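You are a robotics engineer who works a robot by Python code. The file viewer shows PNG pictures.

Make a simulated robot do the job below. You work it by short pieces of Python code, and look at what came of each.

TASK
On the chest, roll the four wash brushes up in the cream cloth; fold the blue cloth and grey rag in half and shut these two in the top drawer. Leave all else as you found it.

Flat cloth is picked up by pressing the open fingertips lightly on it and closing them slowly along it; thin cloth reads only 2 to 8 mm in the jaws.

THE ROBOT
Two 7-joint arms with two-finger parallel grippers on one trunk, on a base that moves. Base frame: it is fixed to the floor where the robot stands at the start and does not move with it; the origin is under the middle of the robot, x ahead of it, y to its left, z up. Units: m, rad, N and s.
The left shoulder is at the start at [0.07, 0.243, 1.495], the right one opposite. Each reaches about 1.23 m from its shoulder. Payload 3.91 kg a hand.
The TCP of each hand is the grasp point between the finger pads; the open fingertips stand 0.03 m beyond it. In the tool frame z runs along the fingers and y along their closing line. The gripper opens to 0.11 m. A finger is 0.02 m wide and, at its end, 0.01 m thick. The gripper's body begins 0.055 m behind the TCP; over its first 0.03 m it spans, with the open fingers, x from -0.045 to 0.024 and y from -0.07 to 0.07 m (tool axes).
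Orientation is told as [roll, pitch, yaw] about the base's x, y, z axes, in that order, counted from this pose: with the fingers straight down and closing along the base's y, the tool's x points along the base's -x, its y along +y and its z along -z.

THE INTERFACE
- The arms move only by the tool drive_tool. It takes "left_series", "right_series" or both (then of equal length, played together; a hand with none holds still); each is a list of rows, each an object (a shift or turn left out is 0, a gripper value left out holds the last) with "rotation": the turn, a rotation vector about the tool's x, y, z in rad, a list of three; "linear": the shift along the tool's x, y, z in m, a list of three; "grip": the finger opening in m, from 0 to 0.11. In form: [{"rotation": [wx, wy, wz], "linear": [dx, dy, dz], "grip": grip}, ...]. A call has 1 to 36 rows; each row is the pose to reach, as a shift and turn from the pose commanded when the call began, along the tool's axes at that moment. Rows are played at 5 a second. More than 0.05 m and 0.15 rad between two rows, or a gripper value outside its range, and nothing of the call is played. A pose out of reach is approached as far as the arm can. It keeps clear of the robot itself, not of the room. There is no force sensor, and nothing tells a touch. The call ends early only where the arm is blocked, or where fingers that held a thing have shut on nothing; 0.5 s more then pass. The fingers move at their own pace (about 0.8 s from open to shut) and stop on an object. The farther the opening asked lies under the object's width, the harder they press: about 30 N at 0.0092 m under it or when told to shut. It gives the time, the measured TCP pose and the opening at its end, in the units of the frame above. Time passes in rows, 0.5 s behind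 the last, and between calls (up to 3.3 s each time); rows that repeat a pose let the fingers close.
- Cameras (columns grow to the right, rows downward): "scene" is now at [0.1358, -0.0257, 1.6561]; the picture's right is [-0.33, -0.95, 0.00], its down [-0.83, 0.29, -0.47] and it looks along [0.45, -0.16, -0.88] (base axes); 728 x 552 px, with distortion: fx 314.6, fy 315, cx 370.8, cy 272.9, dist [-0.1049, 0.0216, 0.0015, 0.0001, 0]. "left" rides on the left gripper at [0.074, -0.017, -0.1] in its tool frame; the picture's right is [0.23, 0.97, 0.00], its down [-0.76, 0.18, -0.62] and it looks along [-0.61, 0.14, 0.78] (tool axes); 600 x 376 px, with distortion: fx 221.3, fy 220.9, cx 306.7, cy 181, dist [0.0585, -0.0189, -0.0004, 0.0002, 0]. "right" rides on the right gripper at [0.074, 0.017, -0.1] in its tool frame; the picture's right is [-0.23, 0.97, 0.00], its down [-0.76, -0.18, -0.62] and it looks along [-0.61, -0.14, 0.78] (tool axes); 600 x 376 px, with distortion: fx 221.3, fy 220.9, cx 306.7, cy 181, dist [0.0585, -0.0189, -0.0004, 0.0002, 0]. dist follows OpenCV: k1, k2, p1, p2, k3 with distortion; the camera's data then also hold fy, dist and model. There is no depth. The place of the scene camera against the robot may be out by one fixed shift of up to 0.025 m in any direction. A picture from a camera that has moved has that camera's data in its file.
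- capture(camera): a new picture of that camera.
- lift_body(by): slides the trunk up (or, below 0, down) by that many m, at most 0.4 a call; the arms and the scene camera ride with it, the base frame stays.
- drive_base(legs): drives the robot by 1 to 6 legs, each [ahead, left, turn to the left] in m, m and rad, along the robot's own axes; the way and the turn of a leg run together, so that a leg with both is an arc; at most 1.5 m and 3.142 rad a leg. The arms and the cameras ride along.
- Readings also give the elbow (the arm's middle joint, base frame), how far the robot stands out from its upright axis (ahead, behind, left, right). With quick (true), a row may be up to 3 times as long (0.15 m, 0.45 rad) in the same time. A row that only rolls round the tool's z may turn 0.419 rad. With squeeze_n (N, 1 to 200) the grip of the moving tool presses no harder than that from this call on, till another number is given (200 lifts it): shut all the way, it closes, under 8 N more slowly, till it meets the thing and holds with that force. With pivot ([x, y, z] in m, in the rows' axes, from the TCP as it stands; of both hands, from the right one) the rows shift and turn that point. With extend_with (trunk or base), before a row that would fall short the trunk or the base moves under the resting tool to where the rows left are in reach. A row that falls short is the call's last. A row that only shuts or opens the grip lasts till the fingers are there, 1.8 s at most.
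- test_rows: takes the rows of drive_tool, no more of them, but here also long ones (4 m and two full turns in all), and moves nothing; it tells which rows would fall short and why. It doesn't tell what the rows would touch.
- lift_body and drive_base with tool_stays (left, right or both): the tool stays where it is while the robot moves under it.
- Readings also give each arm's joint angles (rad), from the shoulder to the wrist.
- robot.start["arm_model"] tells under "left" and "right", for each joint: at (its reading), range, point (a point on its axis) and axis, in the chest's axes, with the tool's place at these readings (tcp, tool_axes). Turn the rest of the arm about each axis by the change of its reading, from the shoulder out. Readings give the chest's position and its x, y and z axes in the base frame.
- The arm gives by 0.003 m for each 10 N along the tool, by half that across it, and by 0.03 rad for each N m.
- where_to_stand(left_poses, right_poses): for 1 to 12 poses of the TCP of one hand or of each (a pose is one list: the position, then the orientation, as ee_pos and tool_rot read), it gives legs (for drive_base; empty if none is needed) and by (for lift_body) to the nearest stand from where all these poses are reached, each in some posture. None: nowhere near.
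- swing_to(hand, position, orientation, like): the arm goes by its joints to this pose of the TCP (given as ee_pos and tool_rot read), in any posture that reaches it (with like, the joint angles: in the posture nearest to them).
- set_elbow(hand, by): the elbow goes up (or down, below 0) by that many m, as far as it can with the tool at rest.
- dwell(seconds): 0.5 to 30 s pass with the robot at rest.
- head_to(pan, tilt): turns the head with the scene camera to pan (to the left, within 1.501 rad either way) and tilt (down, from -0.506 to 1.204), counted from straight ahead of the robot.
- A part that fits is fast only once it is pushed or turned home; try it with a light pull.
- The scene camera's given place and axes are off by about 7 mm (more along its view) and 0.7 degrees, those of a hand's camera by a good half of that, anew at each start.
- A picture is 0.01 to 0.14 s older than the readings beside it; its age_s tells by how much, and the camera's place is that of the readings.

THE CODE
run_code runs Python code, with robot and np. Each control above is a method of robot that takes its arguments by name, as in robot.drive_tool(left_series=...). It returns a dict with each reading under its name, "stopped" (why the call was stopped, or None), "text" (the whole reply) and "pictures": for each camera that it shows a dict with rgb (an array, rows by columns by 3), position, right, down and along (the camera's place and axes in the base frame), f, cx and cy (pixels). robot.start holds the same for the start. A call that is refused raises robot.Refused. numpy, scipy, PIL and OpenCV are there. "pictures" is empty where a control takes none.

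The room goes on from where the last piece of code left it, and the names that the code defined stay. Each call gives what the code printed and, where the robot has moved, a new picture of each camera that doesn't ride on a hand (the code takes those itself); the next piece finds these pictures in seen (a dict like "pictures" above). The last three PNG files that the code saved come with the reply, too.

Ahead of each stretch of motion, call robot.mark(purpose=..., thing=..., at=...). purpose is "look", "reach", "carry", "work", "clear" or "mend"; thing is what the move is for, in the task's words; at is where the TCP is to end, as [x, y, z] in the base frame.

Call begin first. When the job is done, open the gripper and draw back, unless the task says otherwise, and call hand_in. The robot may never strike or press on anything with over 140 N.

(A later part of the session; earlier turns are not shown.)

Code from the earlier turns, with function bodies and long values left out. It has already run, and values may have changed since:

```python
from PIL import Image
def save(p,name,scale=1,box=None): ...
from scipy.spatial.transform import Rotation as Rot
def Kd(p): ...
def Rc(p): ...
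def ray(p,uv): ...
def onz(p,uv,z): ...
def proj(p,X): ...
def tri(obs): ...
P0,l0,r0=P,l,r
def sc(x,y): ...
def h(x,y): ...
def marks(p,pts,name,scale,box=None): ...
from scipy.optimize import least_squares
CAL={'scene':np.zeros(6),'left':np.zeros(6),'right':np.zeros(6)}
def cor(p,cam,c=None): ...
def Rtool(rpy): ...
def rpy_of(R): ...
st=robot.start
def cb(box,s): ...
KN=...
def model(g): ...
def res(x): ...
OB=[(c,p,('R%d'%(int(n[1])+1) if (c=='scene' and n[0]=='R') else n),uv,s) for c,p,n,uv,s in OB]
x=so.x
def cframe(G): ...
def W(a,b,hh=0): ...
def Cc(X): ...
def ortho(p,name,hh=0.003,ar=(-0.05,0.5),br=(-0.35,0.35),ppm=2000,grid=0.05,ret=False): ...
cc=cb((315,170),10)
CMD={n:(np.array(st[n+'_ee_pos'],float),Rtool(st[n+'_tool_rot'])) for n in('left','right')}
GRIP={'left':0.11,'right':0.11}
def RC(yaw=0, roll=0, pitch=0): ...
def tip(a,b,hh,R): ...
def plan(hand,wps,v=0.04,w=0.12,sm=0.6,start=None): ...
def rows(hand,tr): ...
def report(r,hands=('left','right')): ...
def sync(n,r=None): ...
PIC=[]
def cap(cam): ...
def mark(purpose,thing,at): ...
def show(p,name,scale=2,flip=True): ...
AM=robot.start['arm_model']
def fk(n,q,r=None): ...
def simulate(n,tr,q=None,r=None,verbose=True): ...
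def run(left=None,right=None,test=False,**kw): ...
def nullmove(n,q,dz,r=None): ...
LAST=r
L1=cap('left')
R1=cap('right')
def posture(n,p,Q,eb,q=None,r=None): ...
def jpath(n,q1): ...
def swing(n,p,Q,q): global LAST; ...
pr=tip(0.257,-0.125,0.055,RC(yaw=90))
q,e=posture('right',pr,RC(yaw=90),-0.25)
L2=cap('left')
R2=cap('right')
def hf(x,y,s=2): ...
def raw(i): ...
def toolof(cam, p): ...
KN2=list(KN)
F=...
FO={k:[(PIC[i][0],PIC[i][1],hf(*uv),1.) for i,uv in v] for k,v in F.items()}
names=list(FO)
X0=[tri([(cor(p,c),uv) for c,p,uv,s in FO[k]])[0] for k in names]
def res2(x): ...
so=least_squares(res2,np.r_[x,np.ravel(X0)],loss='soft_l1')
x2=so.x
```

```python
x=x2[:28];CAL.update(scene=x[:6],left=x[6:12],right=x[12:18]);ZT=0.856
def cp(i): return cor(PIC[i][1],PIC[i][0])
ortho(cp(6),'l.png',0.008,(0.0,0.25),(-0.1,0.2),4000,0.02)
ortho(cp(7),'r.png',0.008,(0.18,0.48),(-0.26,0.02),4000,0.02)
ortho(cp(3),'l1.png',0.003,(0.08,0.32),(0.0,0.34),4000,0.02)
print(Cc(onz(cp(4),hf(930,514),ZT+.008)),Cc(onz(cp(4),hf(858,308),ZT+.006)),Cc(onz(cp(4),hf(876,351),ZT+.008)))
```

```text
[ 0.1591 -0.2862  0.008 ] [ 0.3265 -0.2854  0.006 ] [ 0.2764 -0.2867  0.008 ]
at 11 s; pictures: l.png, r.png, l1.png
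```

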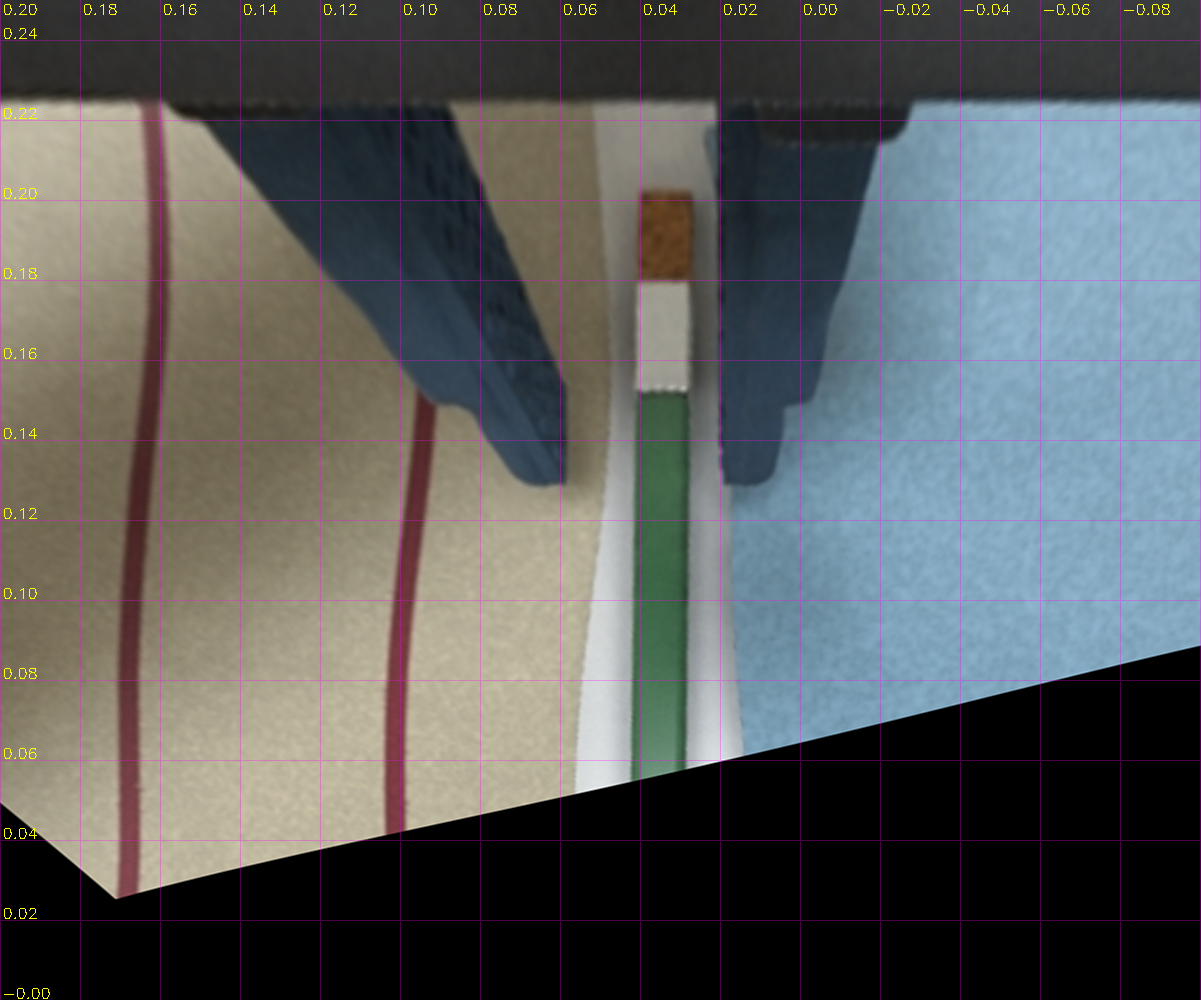

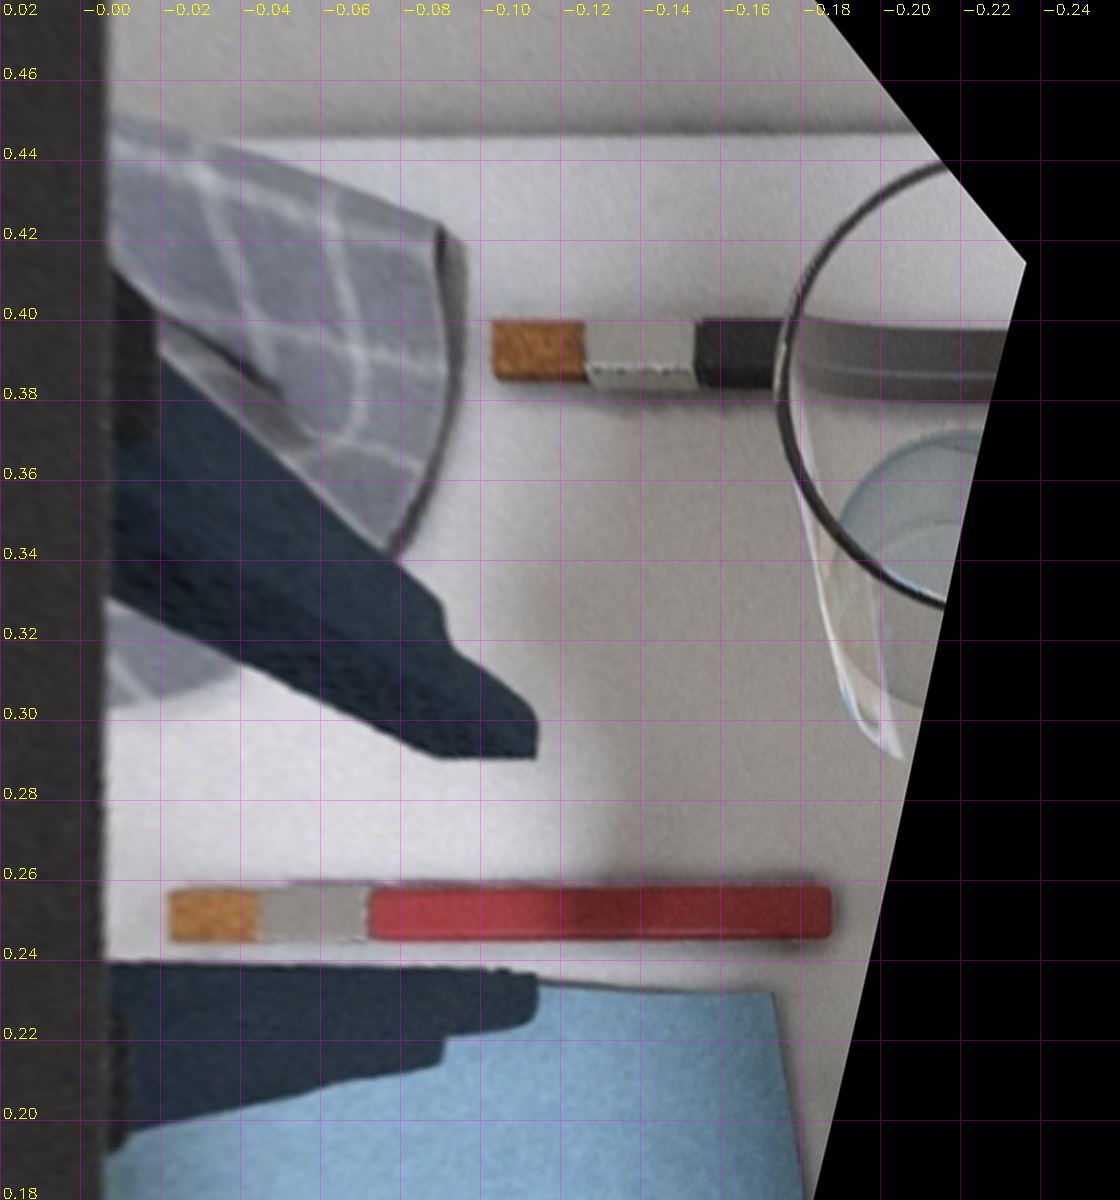

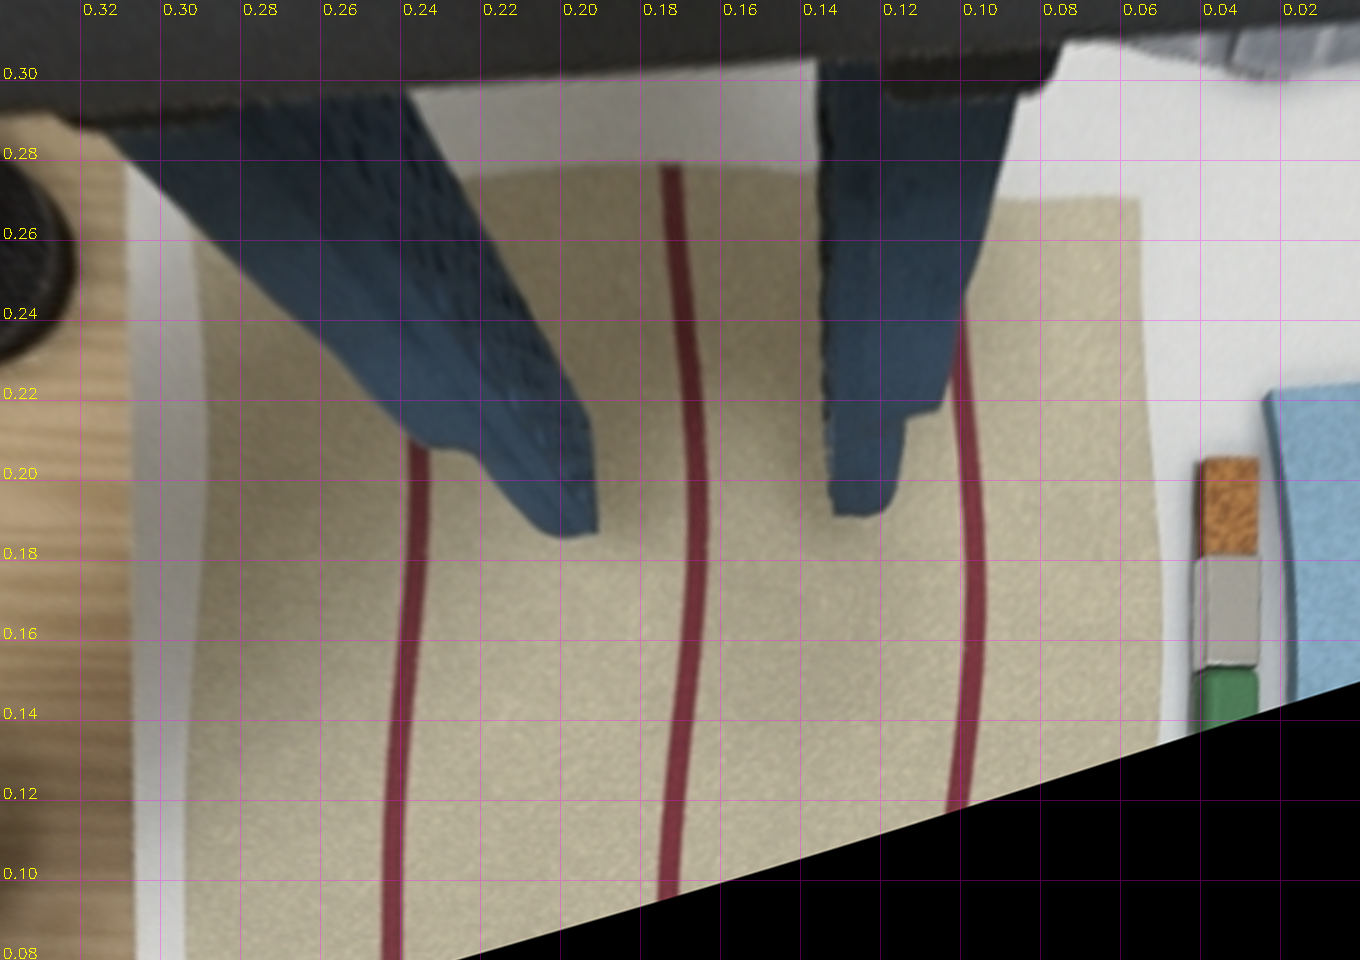

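```python
def hold(tr,n,g=None): 
    p,Q,gg=tr[-1];return list(tr)+[(p,Q,gg if g is None else g)]*n
def seq(n,*parts,start=None):
    """parts: ('m',wps,kw) moves, ('h',rows,grip) holds, ('g',rows,grip) ramp of the grip"""
    tr=[];cur=start or (CMD[n][0],CMD[n][1],GRIP[n])
    for pt in parts:
        if pt[0]=='m': tr+=plan(n,pt[1],start=cur,**(pt[2] if len(pt)>2 else {}))
        elif pt[0]=='h': tr+=[(cur[0],cur[1],cur[2] if len(pt)<3 else pt[2])]*pt[1]
        elif pt[0]=='g': tr+=[(cur[0],cur[1],cur[2]+(pt[2]-cur[2])*(i+1)/pt[1]) for i in range(pt[1])]
        cur=tr[-1]
    return tr
Rg=RC(yaw=-0.7);Rr_=RC(yaw=90)
tl=seq('left',('m',[(tip(0.119,0.0347,0.02,Rg),Rg,0.022),(tip(0.119,0.0347,0.003,Rg),Rg,0.022,2)],dict(v=0.015)))
trr=seq('right',('m',[(tip(0.2522,-0.105,0.022,Rr_),Rr_,0.023),(tip(0.2522,-0.105,0.003,Rr_),Rr_,0.023,2)],dict(v=0.018)))
N=max(len(tl),len(trr));tl=hold(hold(tl,N-len(tl)+1),2,0.004);trr=hold(hold(trr,N-len(trr)+1),2,0.004)
mark('reach','green and red wash brushes',tl[-1][0])
r=run(left=tl,right=trr)
L=cap('left');R=cap('right');show(L,'l.png');show(R,'r.png')
```

```text
left t 13.7 tip [0.1187 0.0337 0.007 ] err mm [-0.4 -0.8  4. ] rot [-0.005  0.001  0.002] w 0.013 q [0.518, 0.23, -1.189, 1.761, 0.569, -1.724, 1.037] elb [-0.15  0.46  0.18]
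right t 13.7 tip [ 0.2524 -0.1056  0.0065] err mm [ 0.2 -0.7  3.5] rot [0.003 0.005 0.002] w 0.013 q [0.094, 0.22, -0.096, 1.808, 0.241, -1.874, -1.241] elb [-0.22 -0.26  0.12]
left pic 9
right pic 10
at 14 s; pictures: scene, l.png, r.png
```

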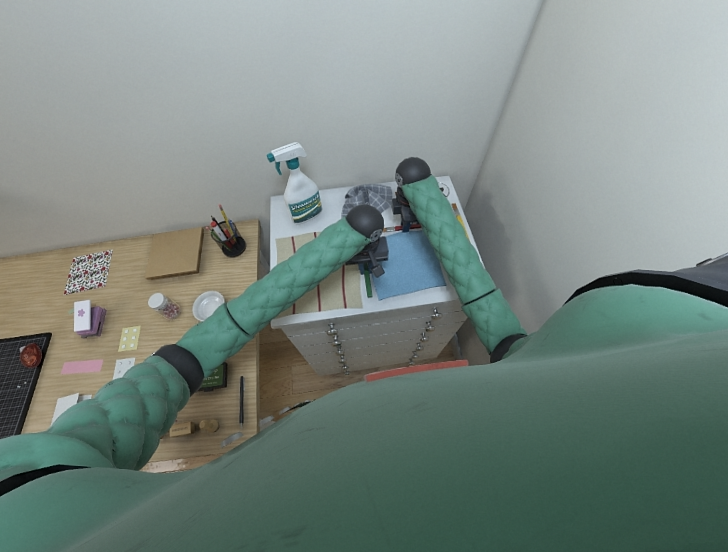

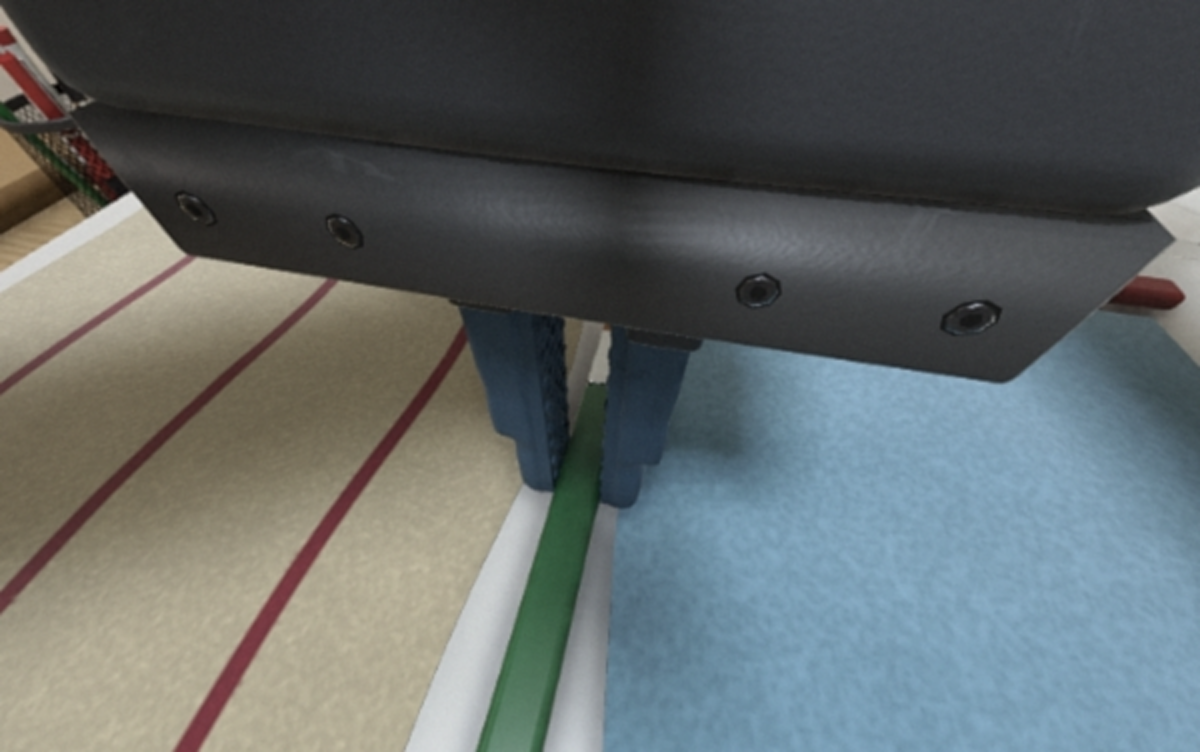

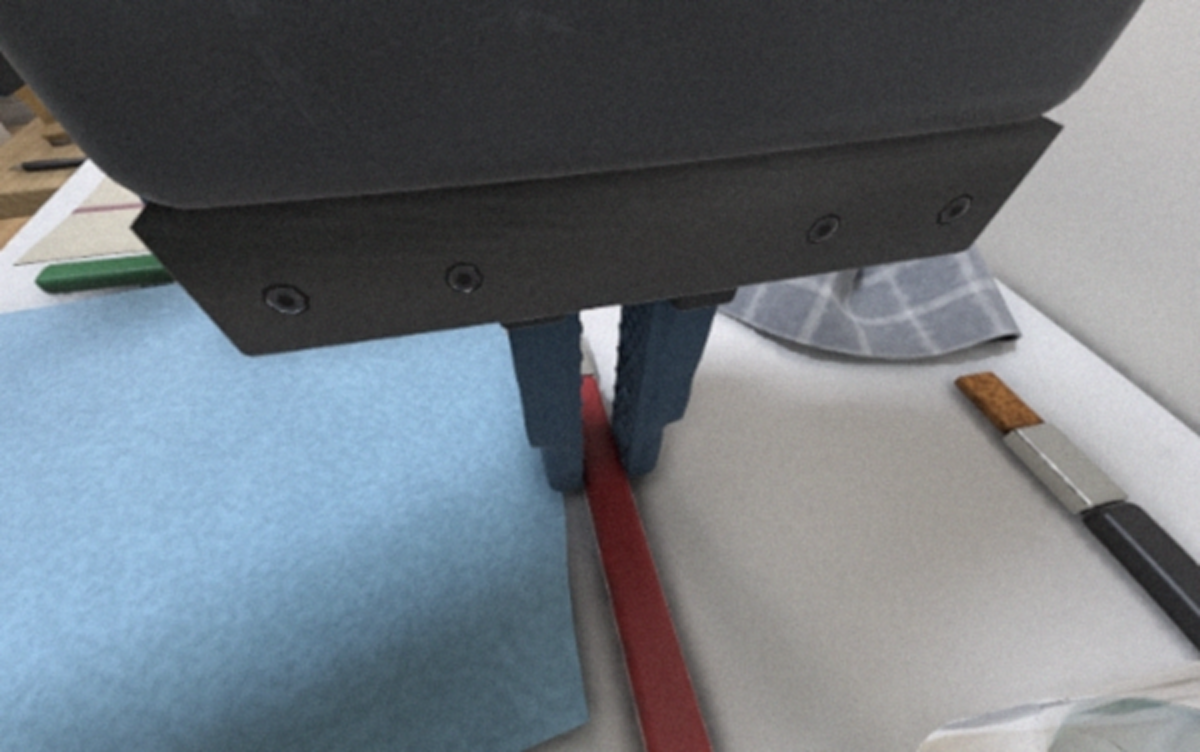

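```python
SA,SB=0.143,0.147
Rg=RC()
tl=seq('left',('m',[(tip(0.121,0.04,0.035,Rg),Rg,None,2),(tip(SA,SB,0.035,Rg),Rg,None),(tip(SA,SB,0.018,Rg),Rg,None,1.5)],dict(v=0.03)))
trr=seq('right',('m',[(tip(0.25,-0.105,0.04,Rr_),Rr_,None,2),(tip(0.19,-0.085,0.06,RC(yaw=45,pitch=-3)),RC(yaw=45,pitch=-3),None)],dict(v=0.03)))
mark('carry','green wash brush onto the cream cloth',tip(SA,SB,0.008,Rg))
r=run(left=tl,right=trr)
L=cap('left');R=cap('right');S=cap('scene');show(L,'l.png');show(R,'r.png')
```

```text
left t 16.9 tip [0.1426 0.1473 0.0196] err mm [-0.3  0.4  1.6] rot [-0.003  0.003 -0.001] w 0.013 q [0.531, 0.391, -1.108, 1.829, 0.648, -1.705, 0.949] elb [-0.17  0.54  0.2 ]
right t 16.9 tip [ 0.1898 -0.0855  0.0599] err mm [-0.2 -0.4 -0.1] rot [-0.003  0.003  0.001] w 0.013 q [-0.005, -0.021, 0.049, 2.033, -0.031, -1.97, -0.667] elb [-0.29 -0.14  0.1 ]
left pic 11
right pic 12
scene pic 13
at 17 s; pictures: scene, l.png, r.png
```

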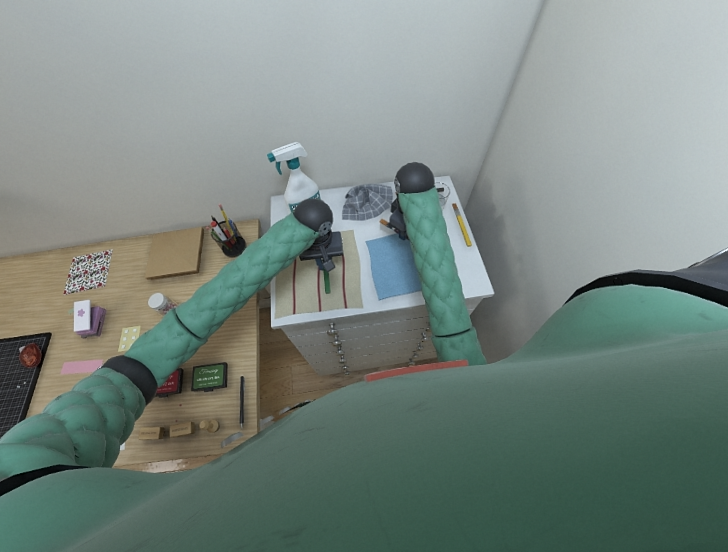

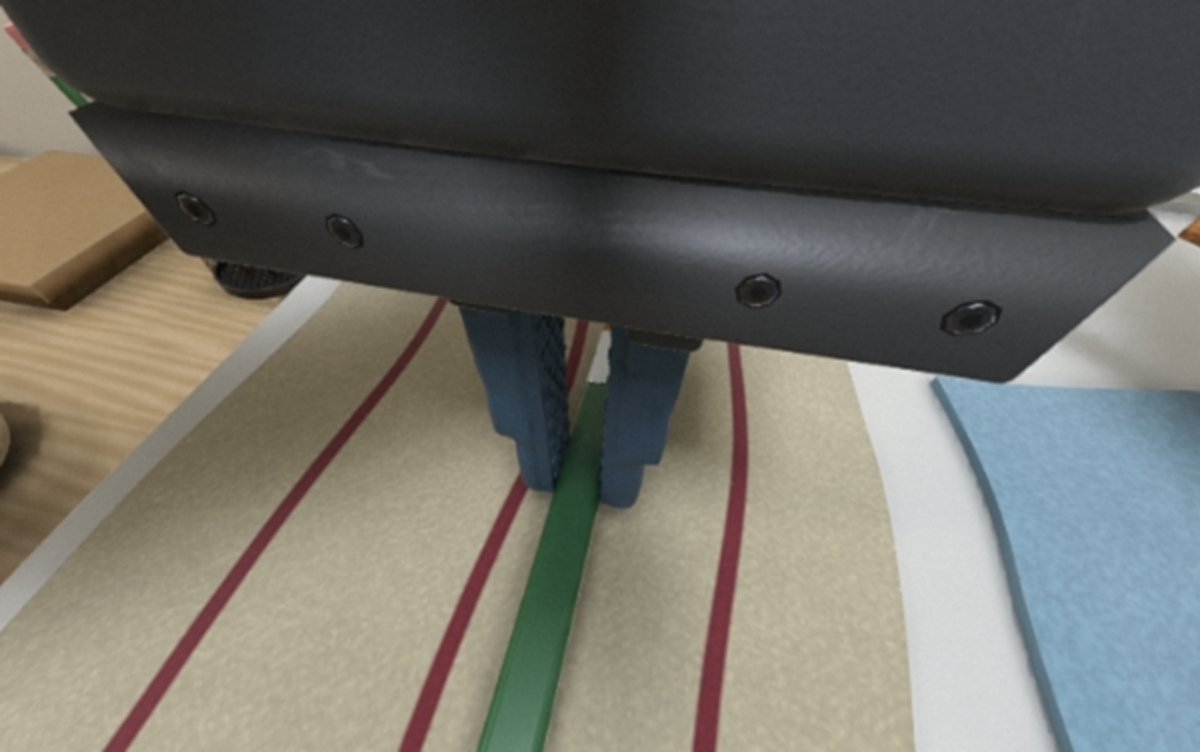

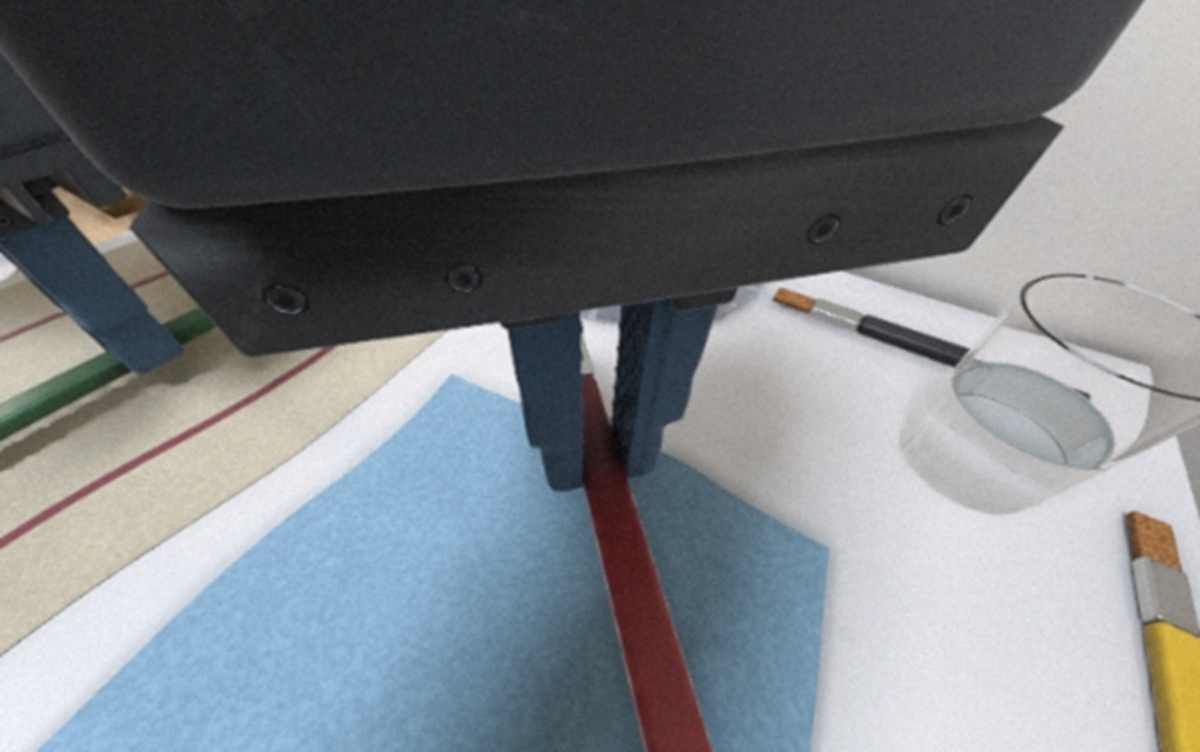

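```python
CMD['left']=(CMD['left'][0]+np.array([-0.0003,0,0.0016]),CMD['left'][1])
tl=seq('left',('m',[(tip(SA,SB,0.009,Rg),Rg,None,2)]))
mark('carry','green wash brush onto the cream cloth',tl[-1][0])
r=run(left=tl)
tl=seq('left',('h',1,0.024),('m',[(tip(SA,SB,0.04,Rg),Rg,None,1.5),(tip(0.12,0.335,0.06,Rg),Rg,0.04)]))
trr=seq('right',('h',2),('m',[(tip(SA,SB-0.03,0.055,Rg),Rg,None,7),(tip(SA,SB,0.03,Rg),Rg,None,2)]))
mark('carry','red wash brush onto the cream cloth',tip(SA,SB,0.017,Rg))
r=run(left=tl,right=trr)
L=cap('left');R=cap('right');S=cap('scene');show(L,'l.png');show(R,'r.png')
```

```text
left t 18.0 tip [0.1427 0.1469 0.0094] err mm [-0.2  0.   0.4] rot [-0.003  0.003 -0.001] w 0.013 q [0.524, 0.389, -1.112, 1.813, 0.639, -1.688, 0.942] elb [-0.17  0.54  0.2 ]
left t 21.7 tip [0.1197 0.3352 0.0596] err mm [-0.3  0.4 -0.4] rot [-0.003 -0.001 -0.001] w 0.04 q [0.501, 0.705, -0.983, 1.986, 0.794, -1.648, 0.82] elb [-0.25  0.68  0.27]
right t 21.7 tip [0.1427 0.1473 0.0298] err mm [-0.1  0.4 -0.2] rot [-0.001  0.004  0.002] w 0.013 q [0.024, -0.122, -0.321, 1.888, -0.115, -1.946, 0.463] elb [-0.29 -0.07  0.1 ]
left pic 14
right pic 15
scene pic 16
at 22 s; pictures: scene, l.png, r.png
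```

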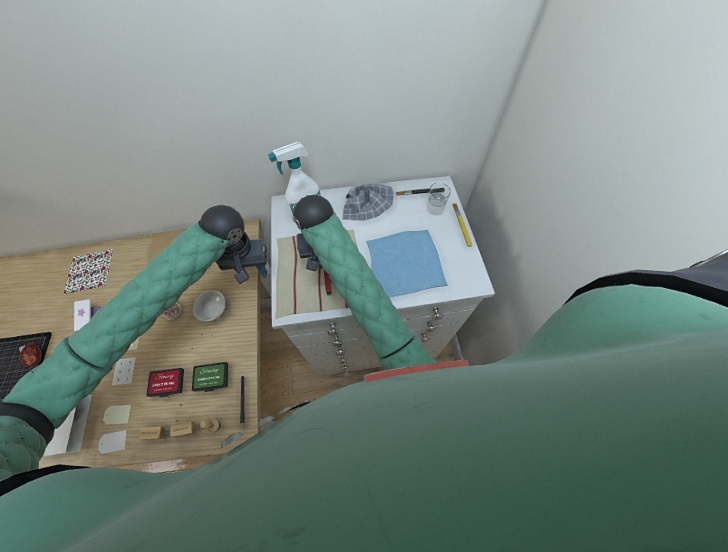

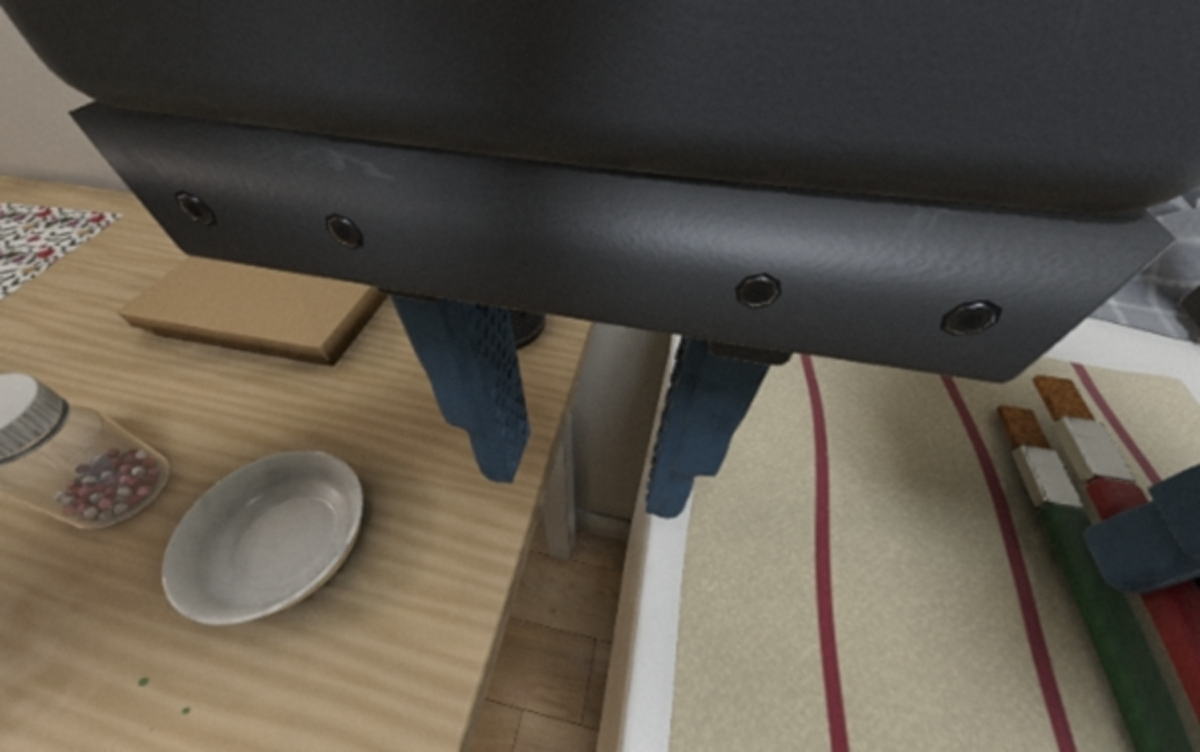

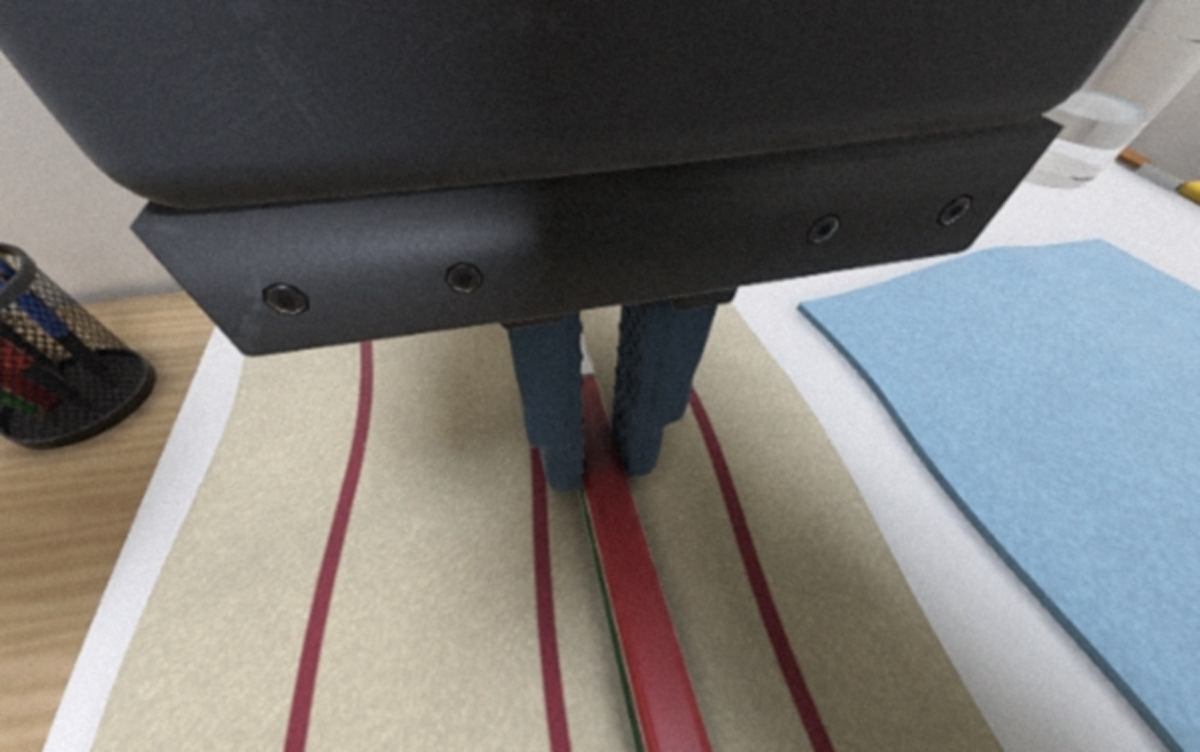

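```python
trr=seq('right',('m',[(tip(SA,SB,0.0162,Rg),Rg,None,2.5)]))
r=run(right=trr)
L=cap('left');save(L,'l.png',8,(0,0,130,220))
Image.open('l.png').rotate(180).save('l.png')
```

```text
right t 22.9 tip [0.1431 0.147  0.0164] err mm [0.2 0.  0.2] rot [-0.001  0.004  0.002] w 0.013 q [0.019, -0.119, -0.319, 1.868, -0.113, -1.918, 0.463] elb [-0.29 -0.08  0.1 ]
left pic 17
at 23 s; pictures: scene, l.png
```

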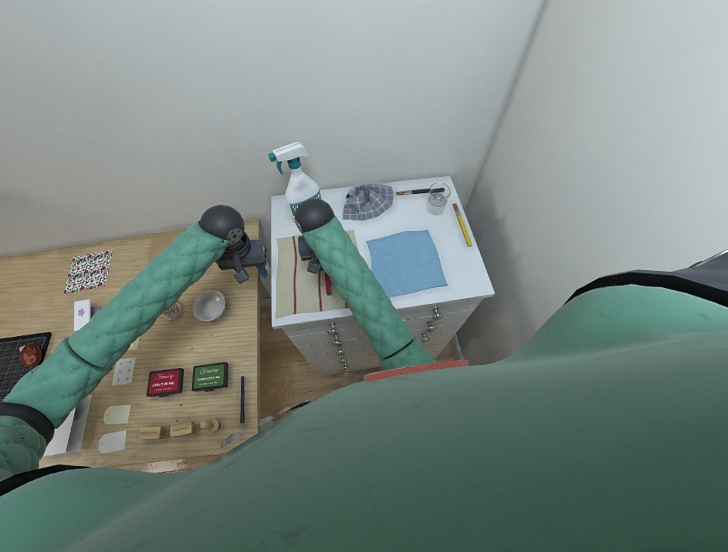

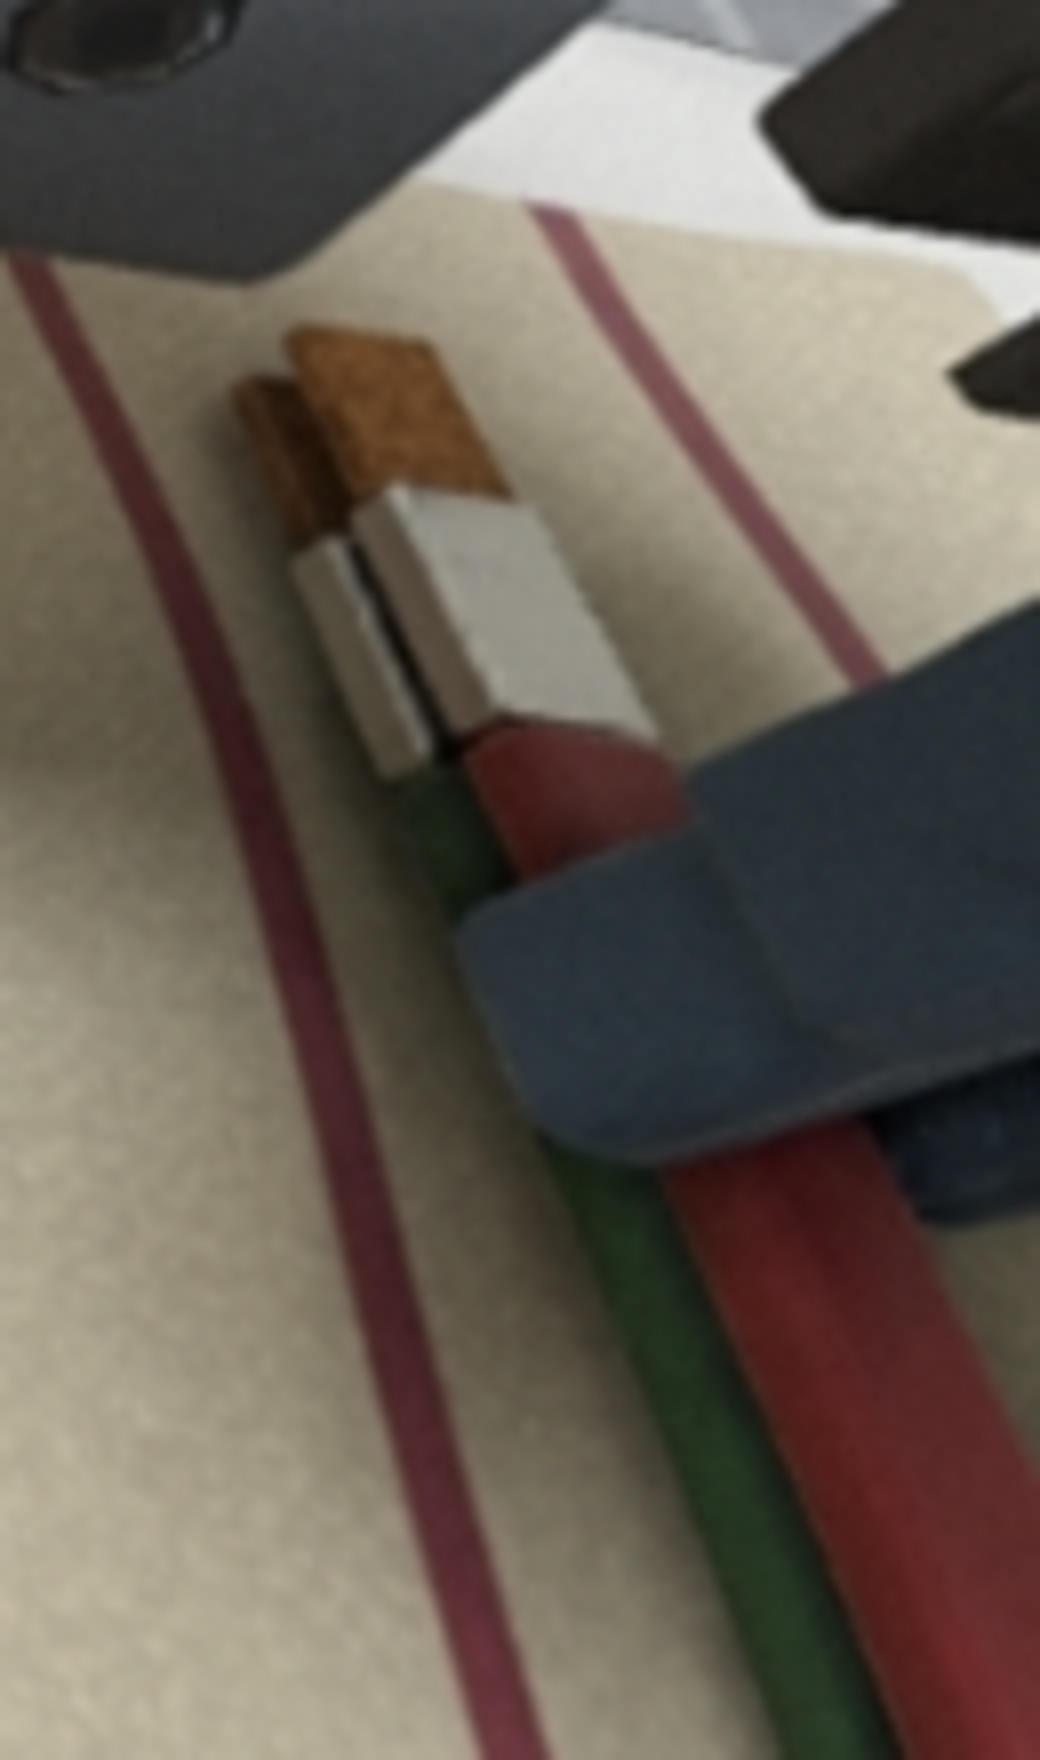

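```python
p=cp(14);T,Rt=toolof('left',raw(14))
def ontool(p,uv,ax,val):
    o,v=ray(p,uv);o=Rt.T@(o-T);v=Rt.T@v;return o+v*(val-o[ax])/v[ax]
for uv in[(185,253),(1005,382),(72,112),(1176,238),(0,5),(1199,185)]:print(uv,ontool(p,hf(*uv),0,0.024))
print('skirting foot',Cc(onz(p,hf(600,536),0)),'top',Cc(onz(p,hf(600,515),0.08)), 'desk back',Cc(onz(p,hf(60,184),0.76)))
# room corner from two cameras
def plane(p,u1,u2):
    o,v1=ray(p,u1);_,v2=ray(p,u2);n=np.cross(v1,v2);return n/np.linalg.norm(n),o
n1,o1=plane(cor(P0,'scene'),(521,0),(450,212));n2,o2=plane(cp(4),hf(1180,30),hf(925,345))
for z in(0.9,1.1):print('corner',Cc(np.r_[np.linalg.solve([n1[:2],n2[:2]],[n1@o1-n1[2]*z,n2@o2-n2[2]*z]),z]))
for hh in(0.075,0.085,0.095):
    print(hh,[Cc(onz(cp(12),hf(*uv),ZT+hh))[:2] for uv in[(1023,295),(1075,274),(1110,372),(1195,400)]],[Cc(onz(cp(7),hf(*uv),ZT+hh))[:2] for uv in[(890,680),(980,563),(1190,650)]])
for pitch in(0,-6):
  for roll in(0,-10,-15):
    Rk=RC(yaw=90,pitch=pitch,roll=roll)
    print(pitch,roll);simulate('right',seq('right',('m',[(tip(SA,SB,0.05,Rg),Rg,None),(tip(0.30,-0.06,0.075,RC(yaw=60)),RC(yaw=60),None),(tip(0.393,-0.15,0.06,Rk),Rk,0.026),(tip(0.393,-0.165,0.003,Rk),Rk,0.026)])))
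```

```text
(185, 253) [ 0.024   0.0516 -0.0553]
(1005, 382) [ 0.024  -0.0525 -0.0556]
(72, 112) [ 0.024   0.0513 -0.0732]
(1176, 238) [ 0.024  -0.0528 -0.0731]
(0, 5) [ 0.024   0.05   -0.0827]
(1199, 185) [ 0.024  -0.0509 -0.0772]
skirting foot [ 0.4372  0.3689 -0.856 ] top [ 0.454   0.3748 -0.776 ] desk back [ 0.4336  1.0463 -0.096 ]
corner [ 0.3605 -0.3648  0.044 ]
corner [ 0.263  -0.3074  0.244 ]
0.075 [array([ 0.3423, -0.1938]), array([ 0.3724, -0.2125]), array([ 0.3075, -0.2186]), array([ 0.3078, -0.2414])] [array([ 0.2973, -0.1984]), array([ 0.331 , -0.1831]), array([ 0.3594, -0.2069])]
0.085 [array([ 0.322 , -0.1872]), array([ 0.3494, -0.2042]), array([ 0.2904, -0.2098]), array([ 0.2906, -0.2305])] [array([ 0.2915, -0.1982]), array([ 0.322 , -0.1843]), array([ 0.3477, -0.2059])]
0.095 [array([ 0.3017, -0.1805]), array([ 0.3263, -0.1959]), array([ 0.2732, -0.2009]), array([ 0.2734, -0.2195])] [array([ 0.2858, -0.198 ]), array([ 0.313 , -0.1855]), array([ 0.336 , -0.2048])]
0 0
right sim end q [ 0.38  0.49 -0.36  1.45  0.58 -1.67 -1.13] elbow [-0.068 -0.359  0.205] min b -0.359 min h 0.105 max err 0.0001 margin [1.2  0.29 2.21 0.62 2.28 0.01 1.87]
0 -10
right sim end q [ 0.42  0.5  -0.46  1.45  0.46 -1.73 -1.07] elbow [-0.052 -0.356  0.213] min b -0.356 min h 0.105 max err 0.0001 margin [1.2  0.29 2.11 0.62 2.39 0.01 1.93]
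0 -15
right sim end q [ 0.45  0.5  -0.51  1.44  0.4  -1.76 -1.04] elbow [-0.044 -0.353  0.217] min b -0.353 min h 0.105 max err 0.0001 margin [1.2  0.29 2.05 0.62 2.43 0.01 1.96]
-6 0
right sim end q [ 0.34  0.51 -0.36  1.51  0.54 -1.58 -1.11] elbow [-0.086 -0.37   0.2  ] min b -0.37 min h 0.105 max err 0.0001 margin [1.2  0.29 2.21 0.62 2.32 0.01 1.89]
-6 -10
right sim end q [ 0.38  0.52 -0.46  1.51  0.42 -1.65 -1.05] elbow [-0.069 -0.368  0.209] min b -0.368 min h 0.105 max err 0.0001 margin [1.2  0.29 2.1  0.62 2.43 0.01 1.95]
-6 -15
right sim end q [ 0.41  0.52 -0.52  1.5   0.36 -1.68 -1.03] elbow [-0.059 -0.366  0.214] min b -0.366 min h 0.105 max err 0.0001 margin [1.2  0.29 2.05 0.62 2.45 0.01 1.98]
at 23 s; pictures: none, as the robot has not moved
```

```python
mark('clear','red wash brush',tip(SA,SB,0.06,Rg))
r=run(right=seq('right',('h',1,0.027),('m',[(tip(SA+0.005,SB,0.06,RC(pitch=-4)),RC(pitch=-4),None,2)])))
Rk=RC(yaw=90,pitch=-4);pk=tip(0.392,-0.16,0.055,Rk)
q,e=posture('right',pk,Rk,-0.23);print(q,e);jpath('right',q)
assert e<1e-3
mark('reach','black wash brush',tip(0.393,-0.163,0.003,Rk))
swing('right',pk,Rk,q)
L=cap('left');R=cap('right');show(L,'l.png');show(R,'r.png')
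ortho(R,'o.png',0.008,(0.26,0.48),(-0.32,-0.02),4000,0.02)
```

```text
right t 24.3 tip [0.1478 0.1465 0.0602] err mm [-0.2 -0.6  0.2] rot [0.004 0.003 0.004] w 0.027 q [0.026, -0.115, -0.339, 1.95, -0.14, -1.944, 0.463] elb [-0.29 -0.08  0.1 ]
[ 0.3197  0.2058  0.0218  1.5739  0.1898 -1.8285 -1.4138] 8.142927375262128e-06
  tip [0.142 0.145 0.064] elb [-0.286 -0.075  0.104]
  tip [0.194 0.093 0.044] elb [-0.248 -0.106  0.105]
  tip [0.247 0.036 0.034] elb [-0.21  -0.137  0.109]
  tip [ 0.298 -0.026  0.032] elb [-0.172 -0.168  0.118]
  tip [ 0.347 -0.091  0.039] elb [-0.137 -0.199  0.131]
  tip [ 0.392 -0.16   0.055] elb [-0.103 -0.23   0.149]
right t 27.5 tip [ 0.3928 -0.1605  0.0553] err mm [ 0.7 -0.5  0.3] rot [-0.002 -0.002 -0.   ] w 0.027 q [0.309, 0.211, 0.019, 1.604, 0.192, -1.838, -1.407] elb [-0.11 -0.24  0.15]
left pic 18
right pic 19
at 28 s; pictures: scene, l.png, r.png, o.png
```

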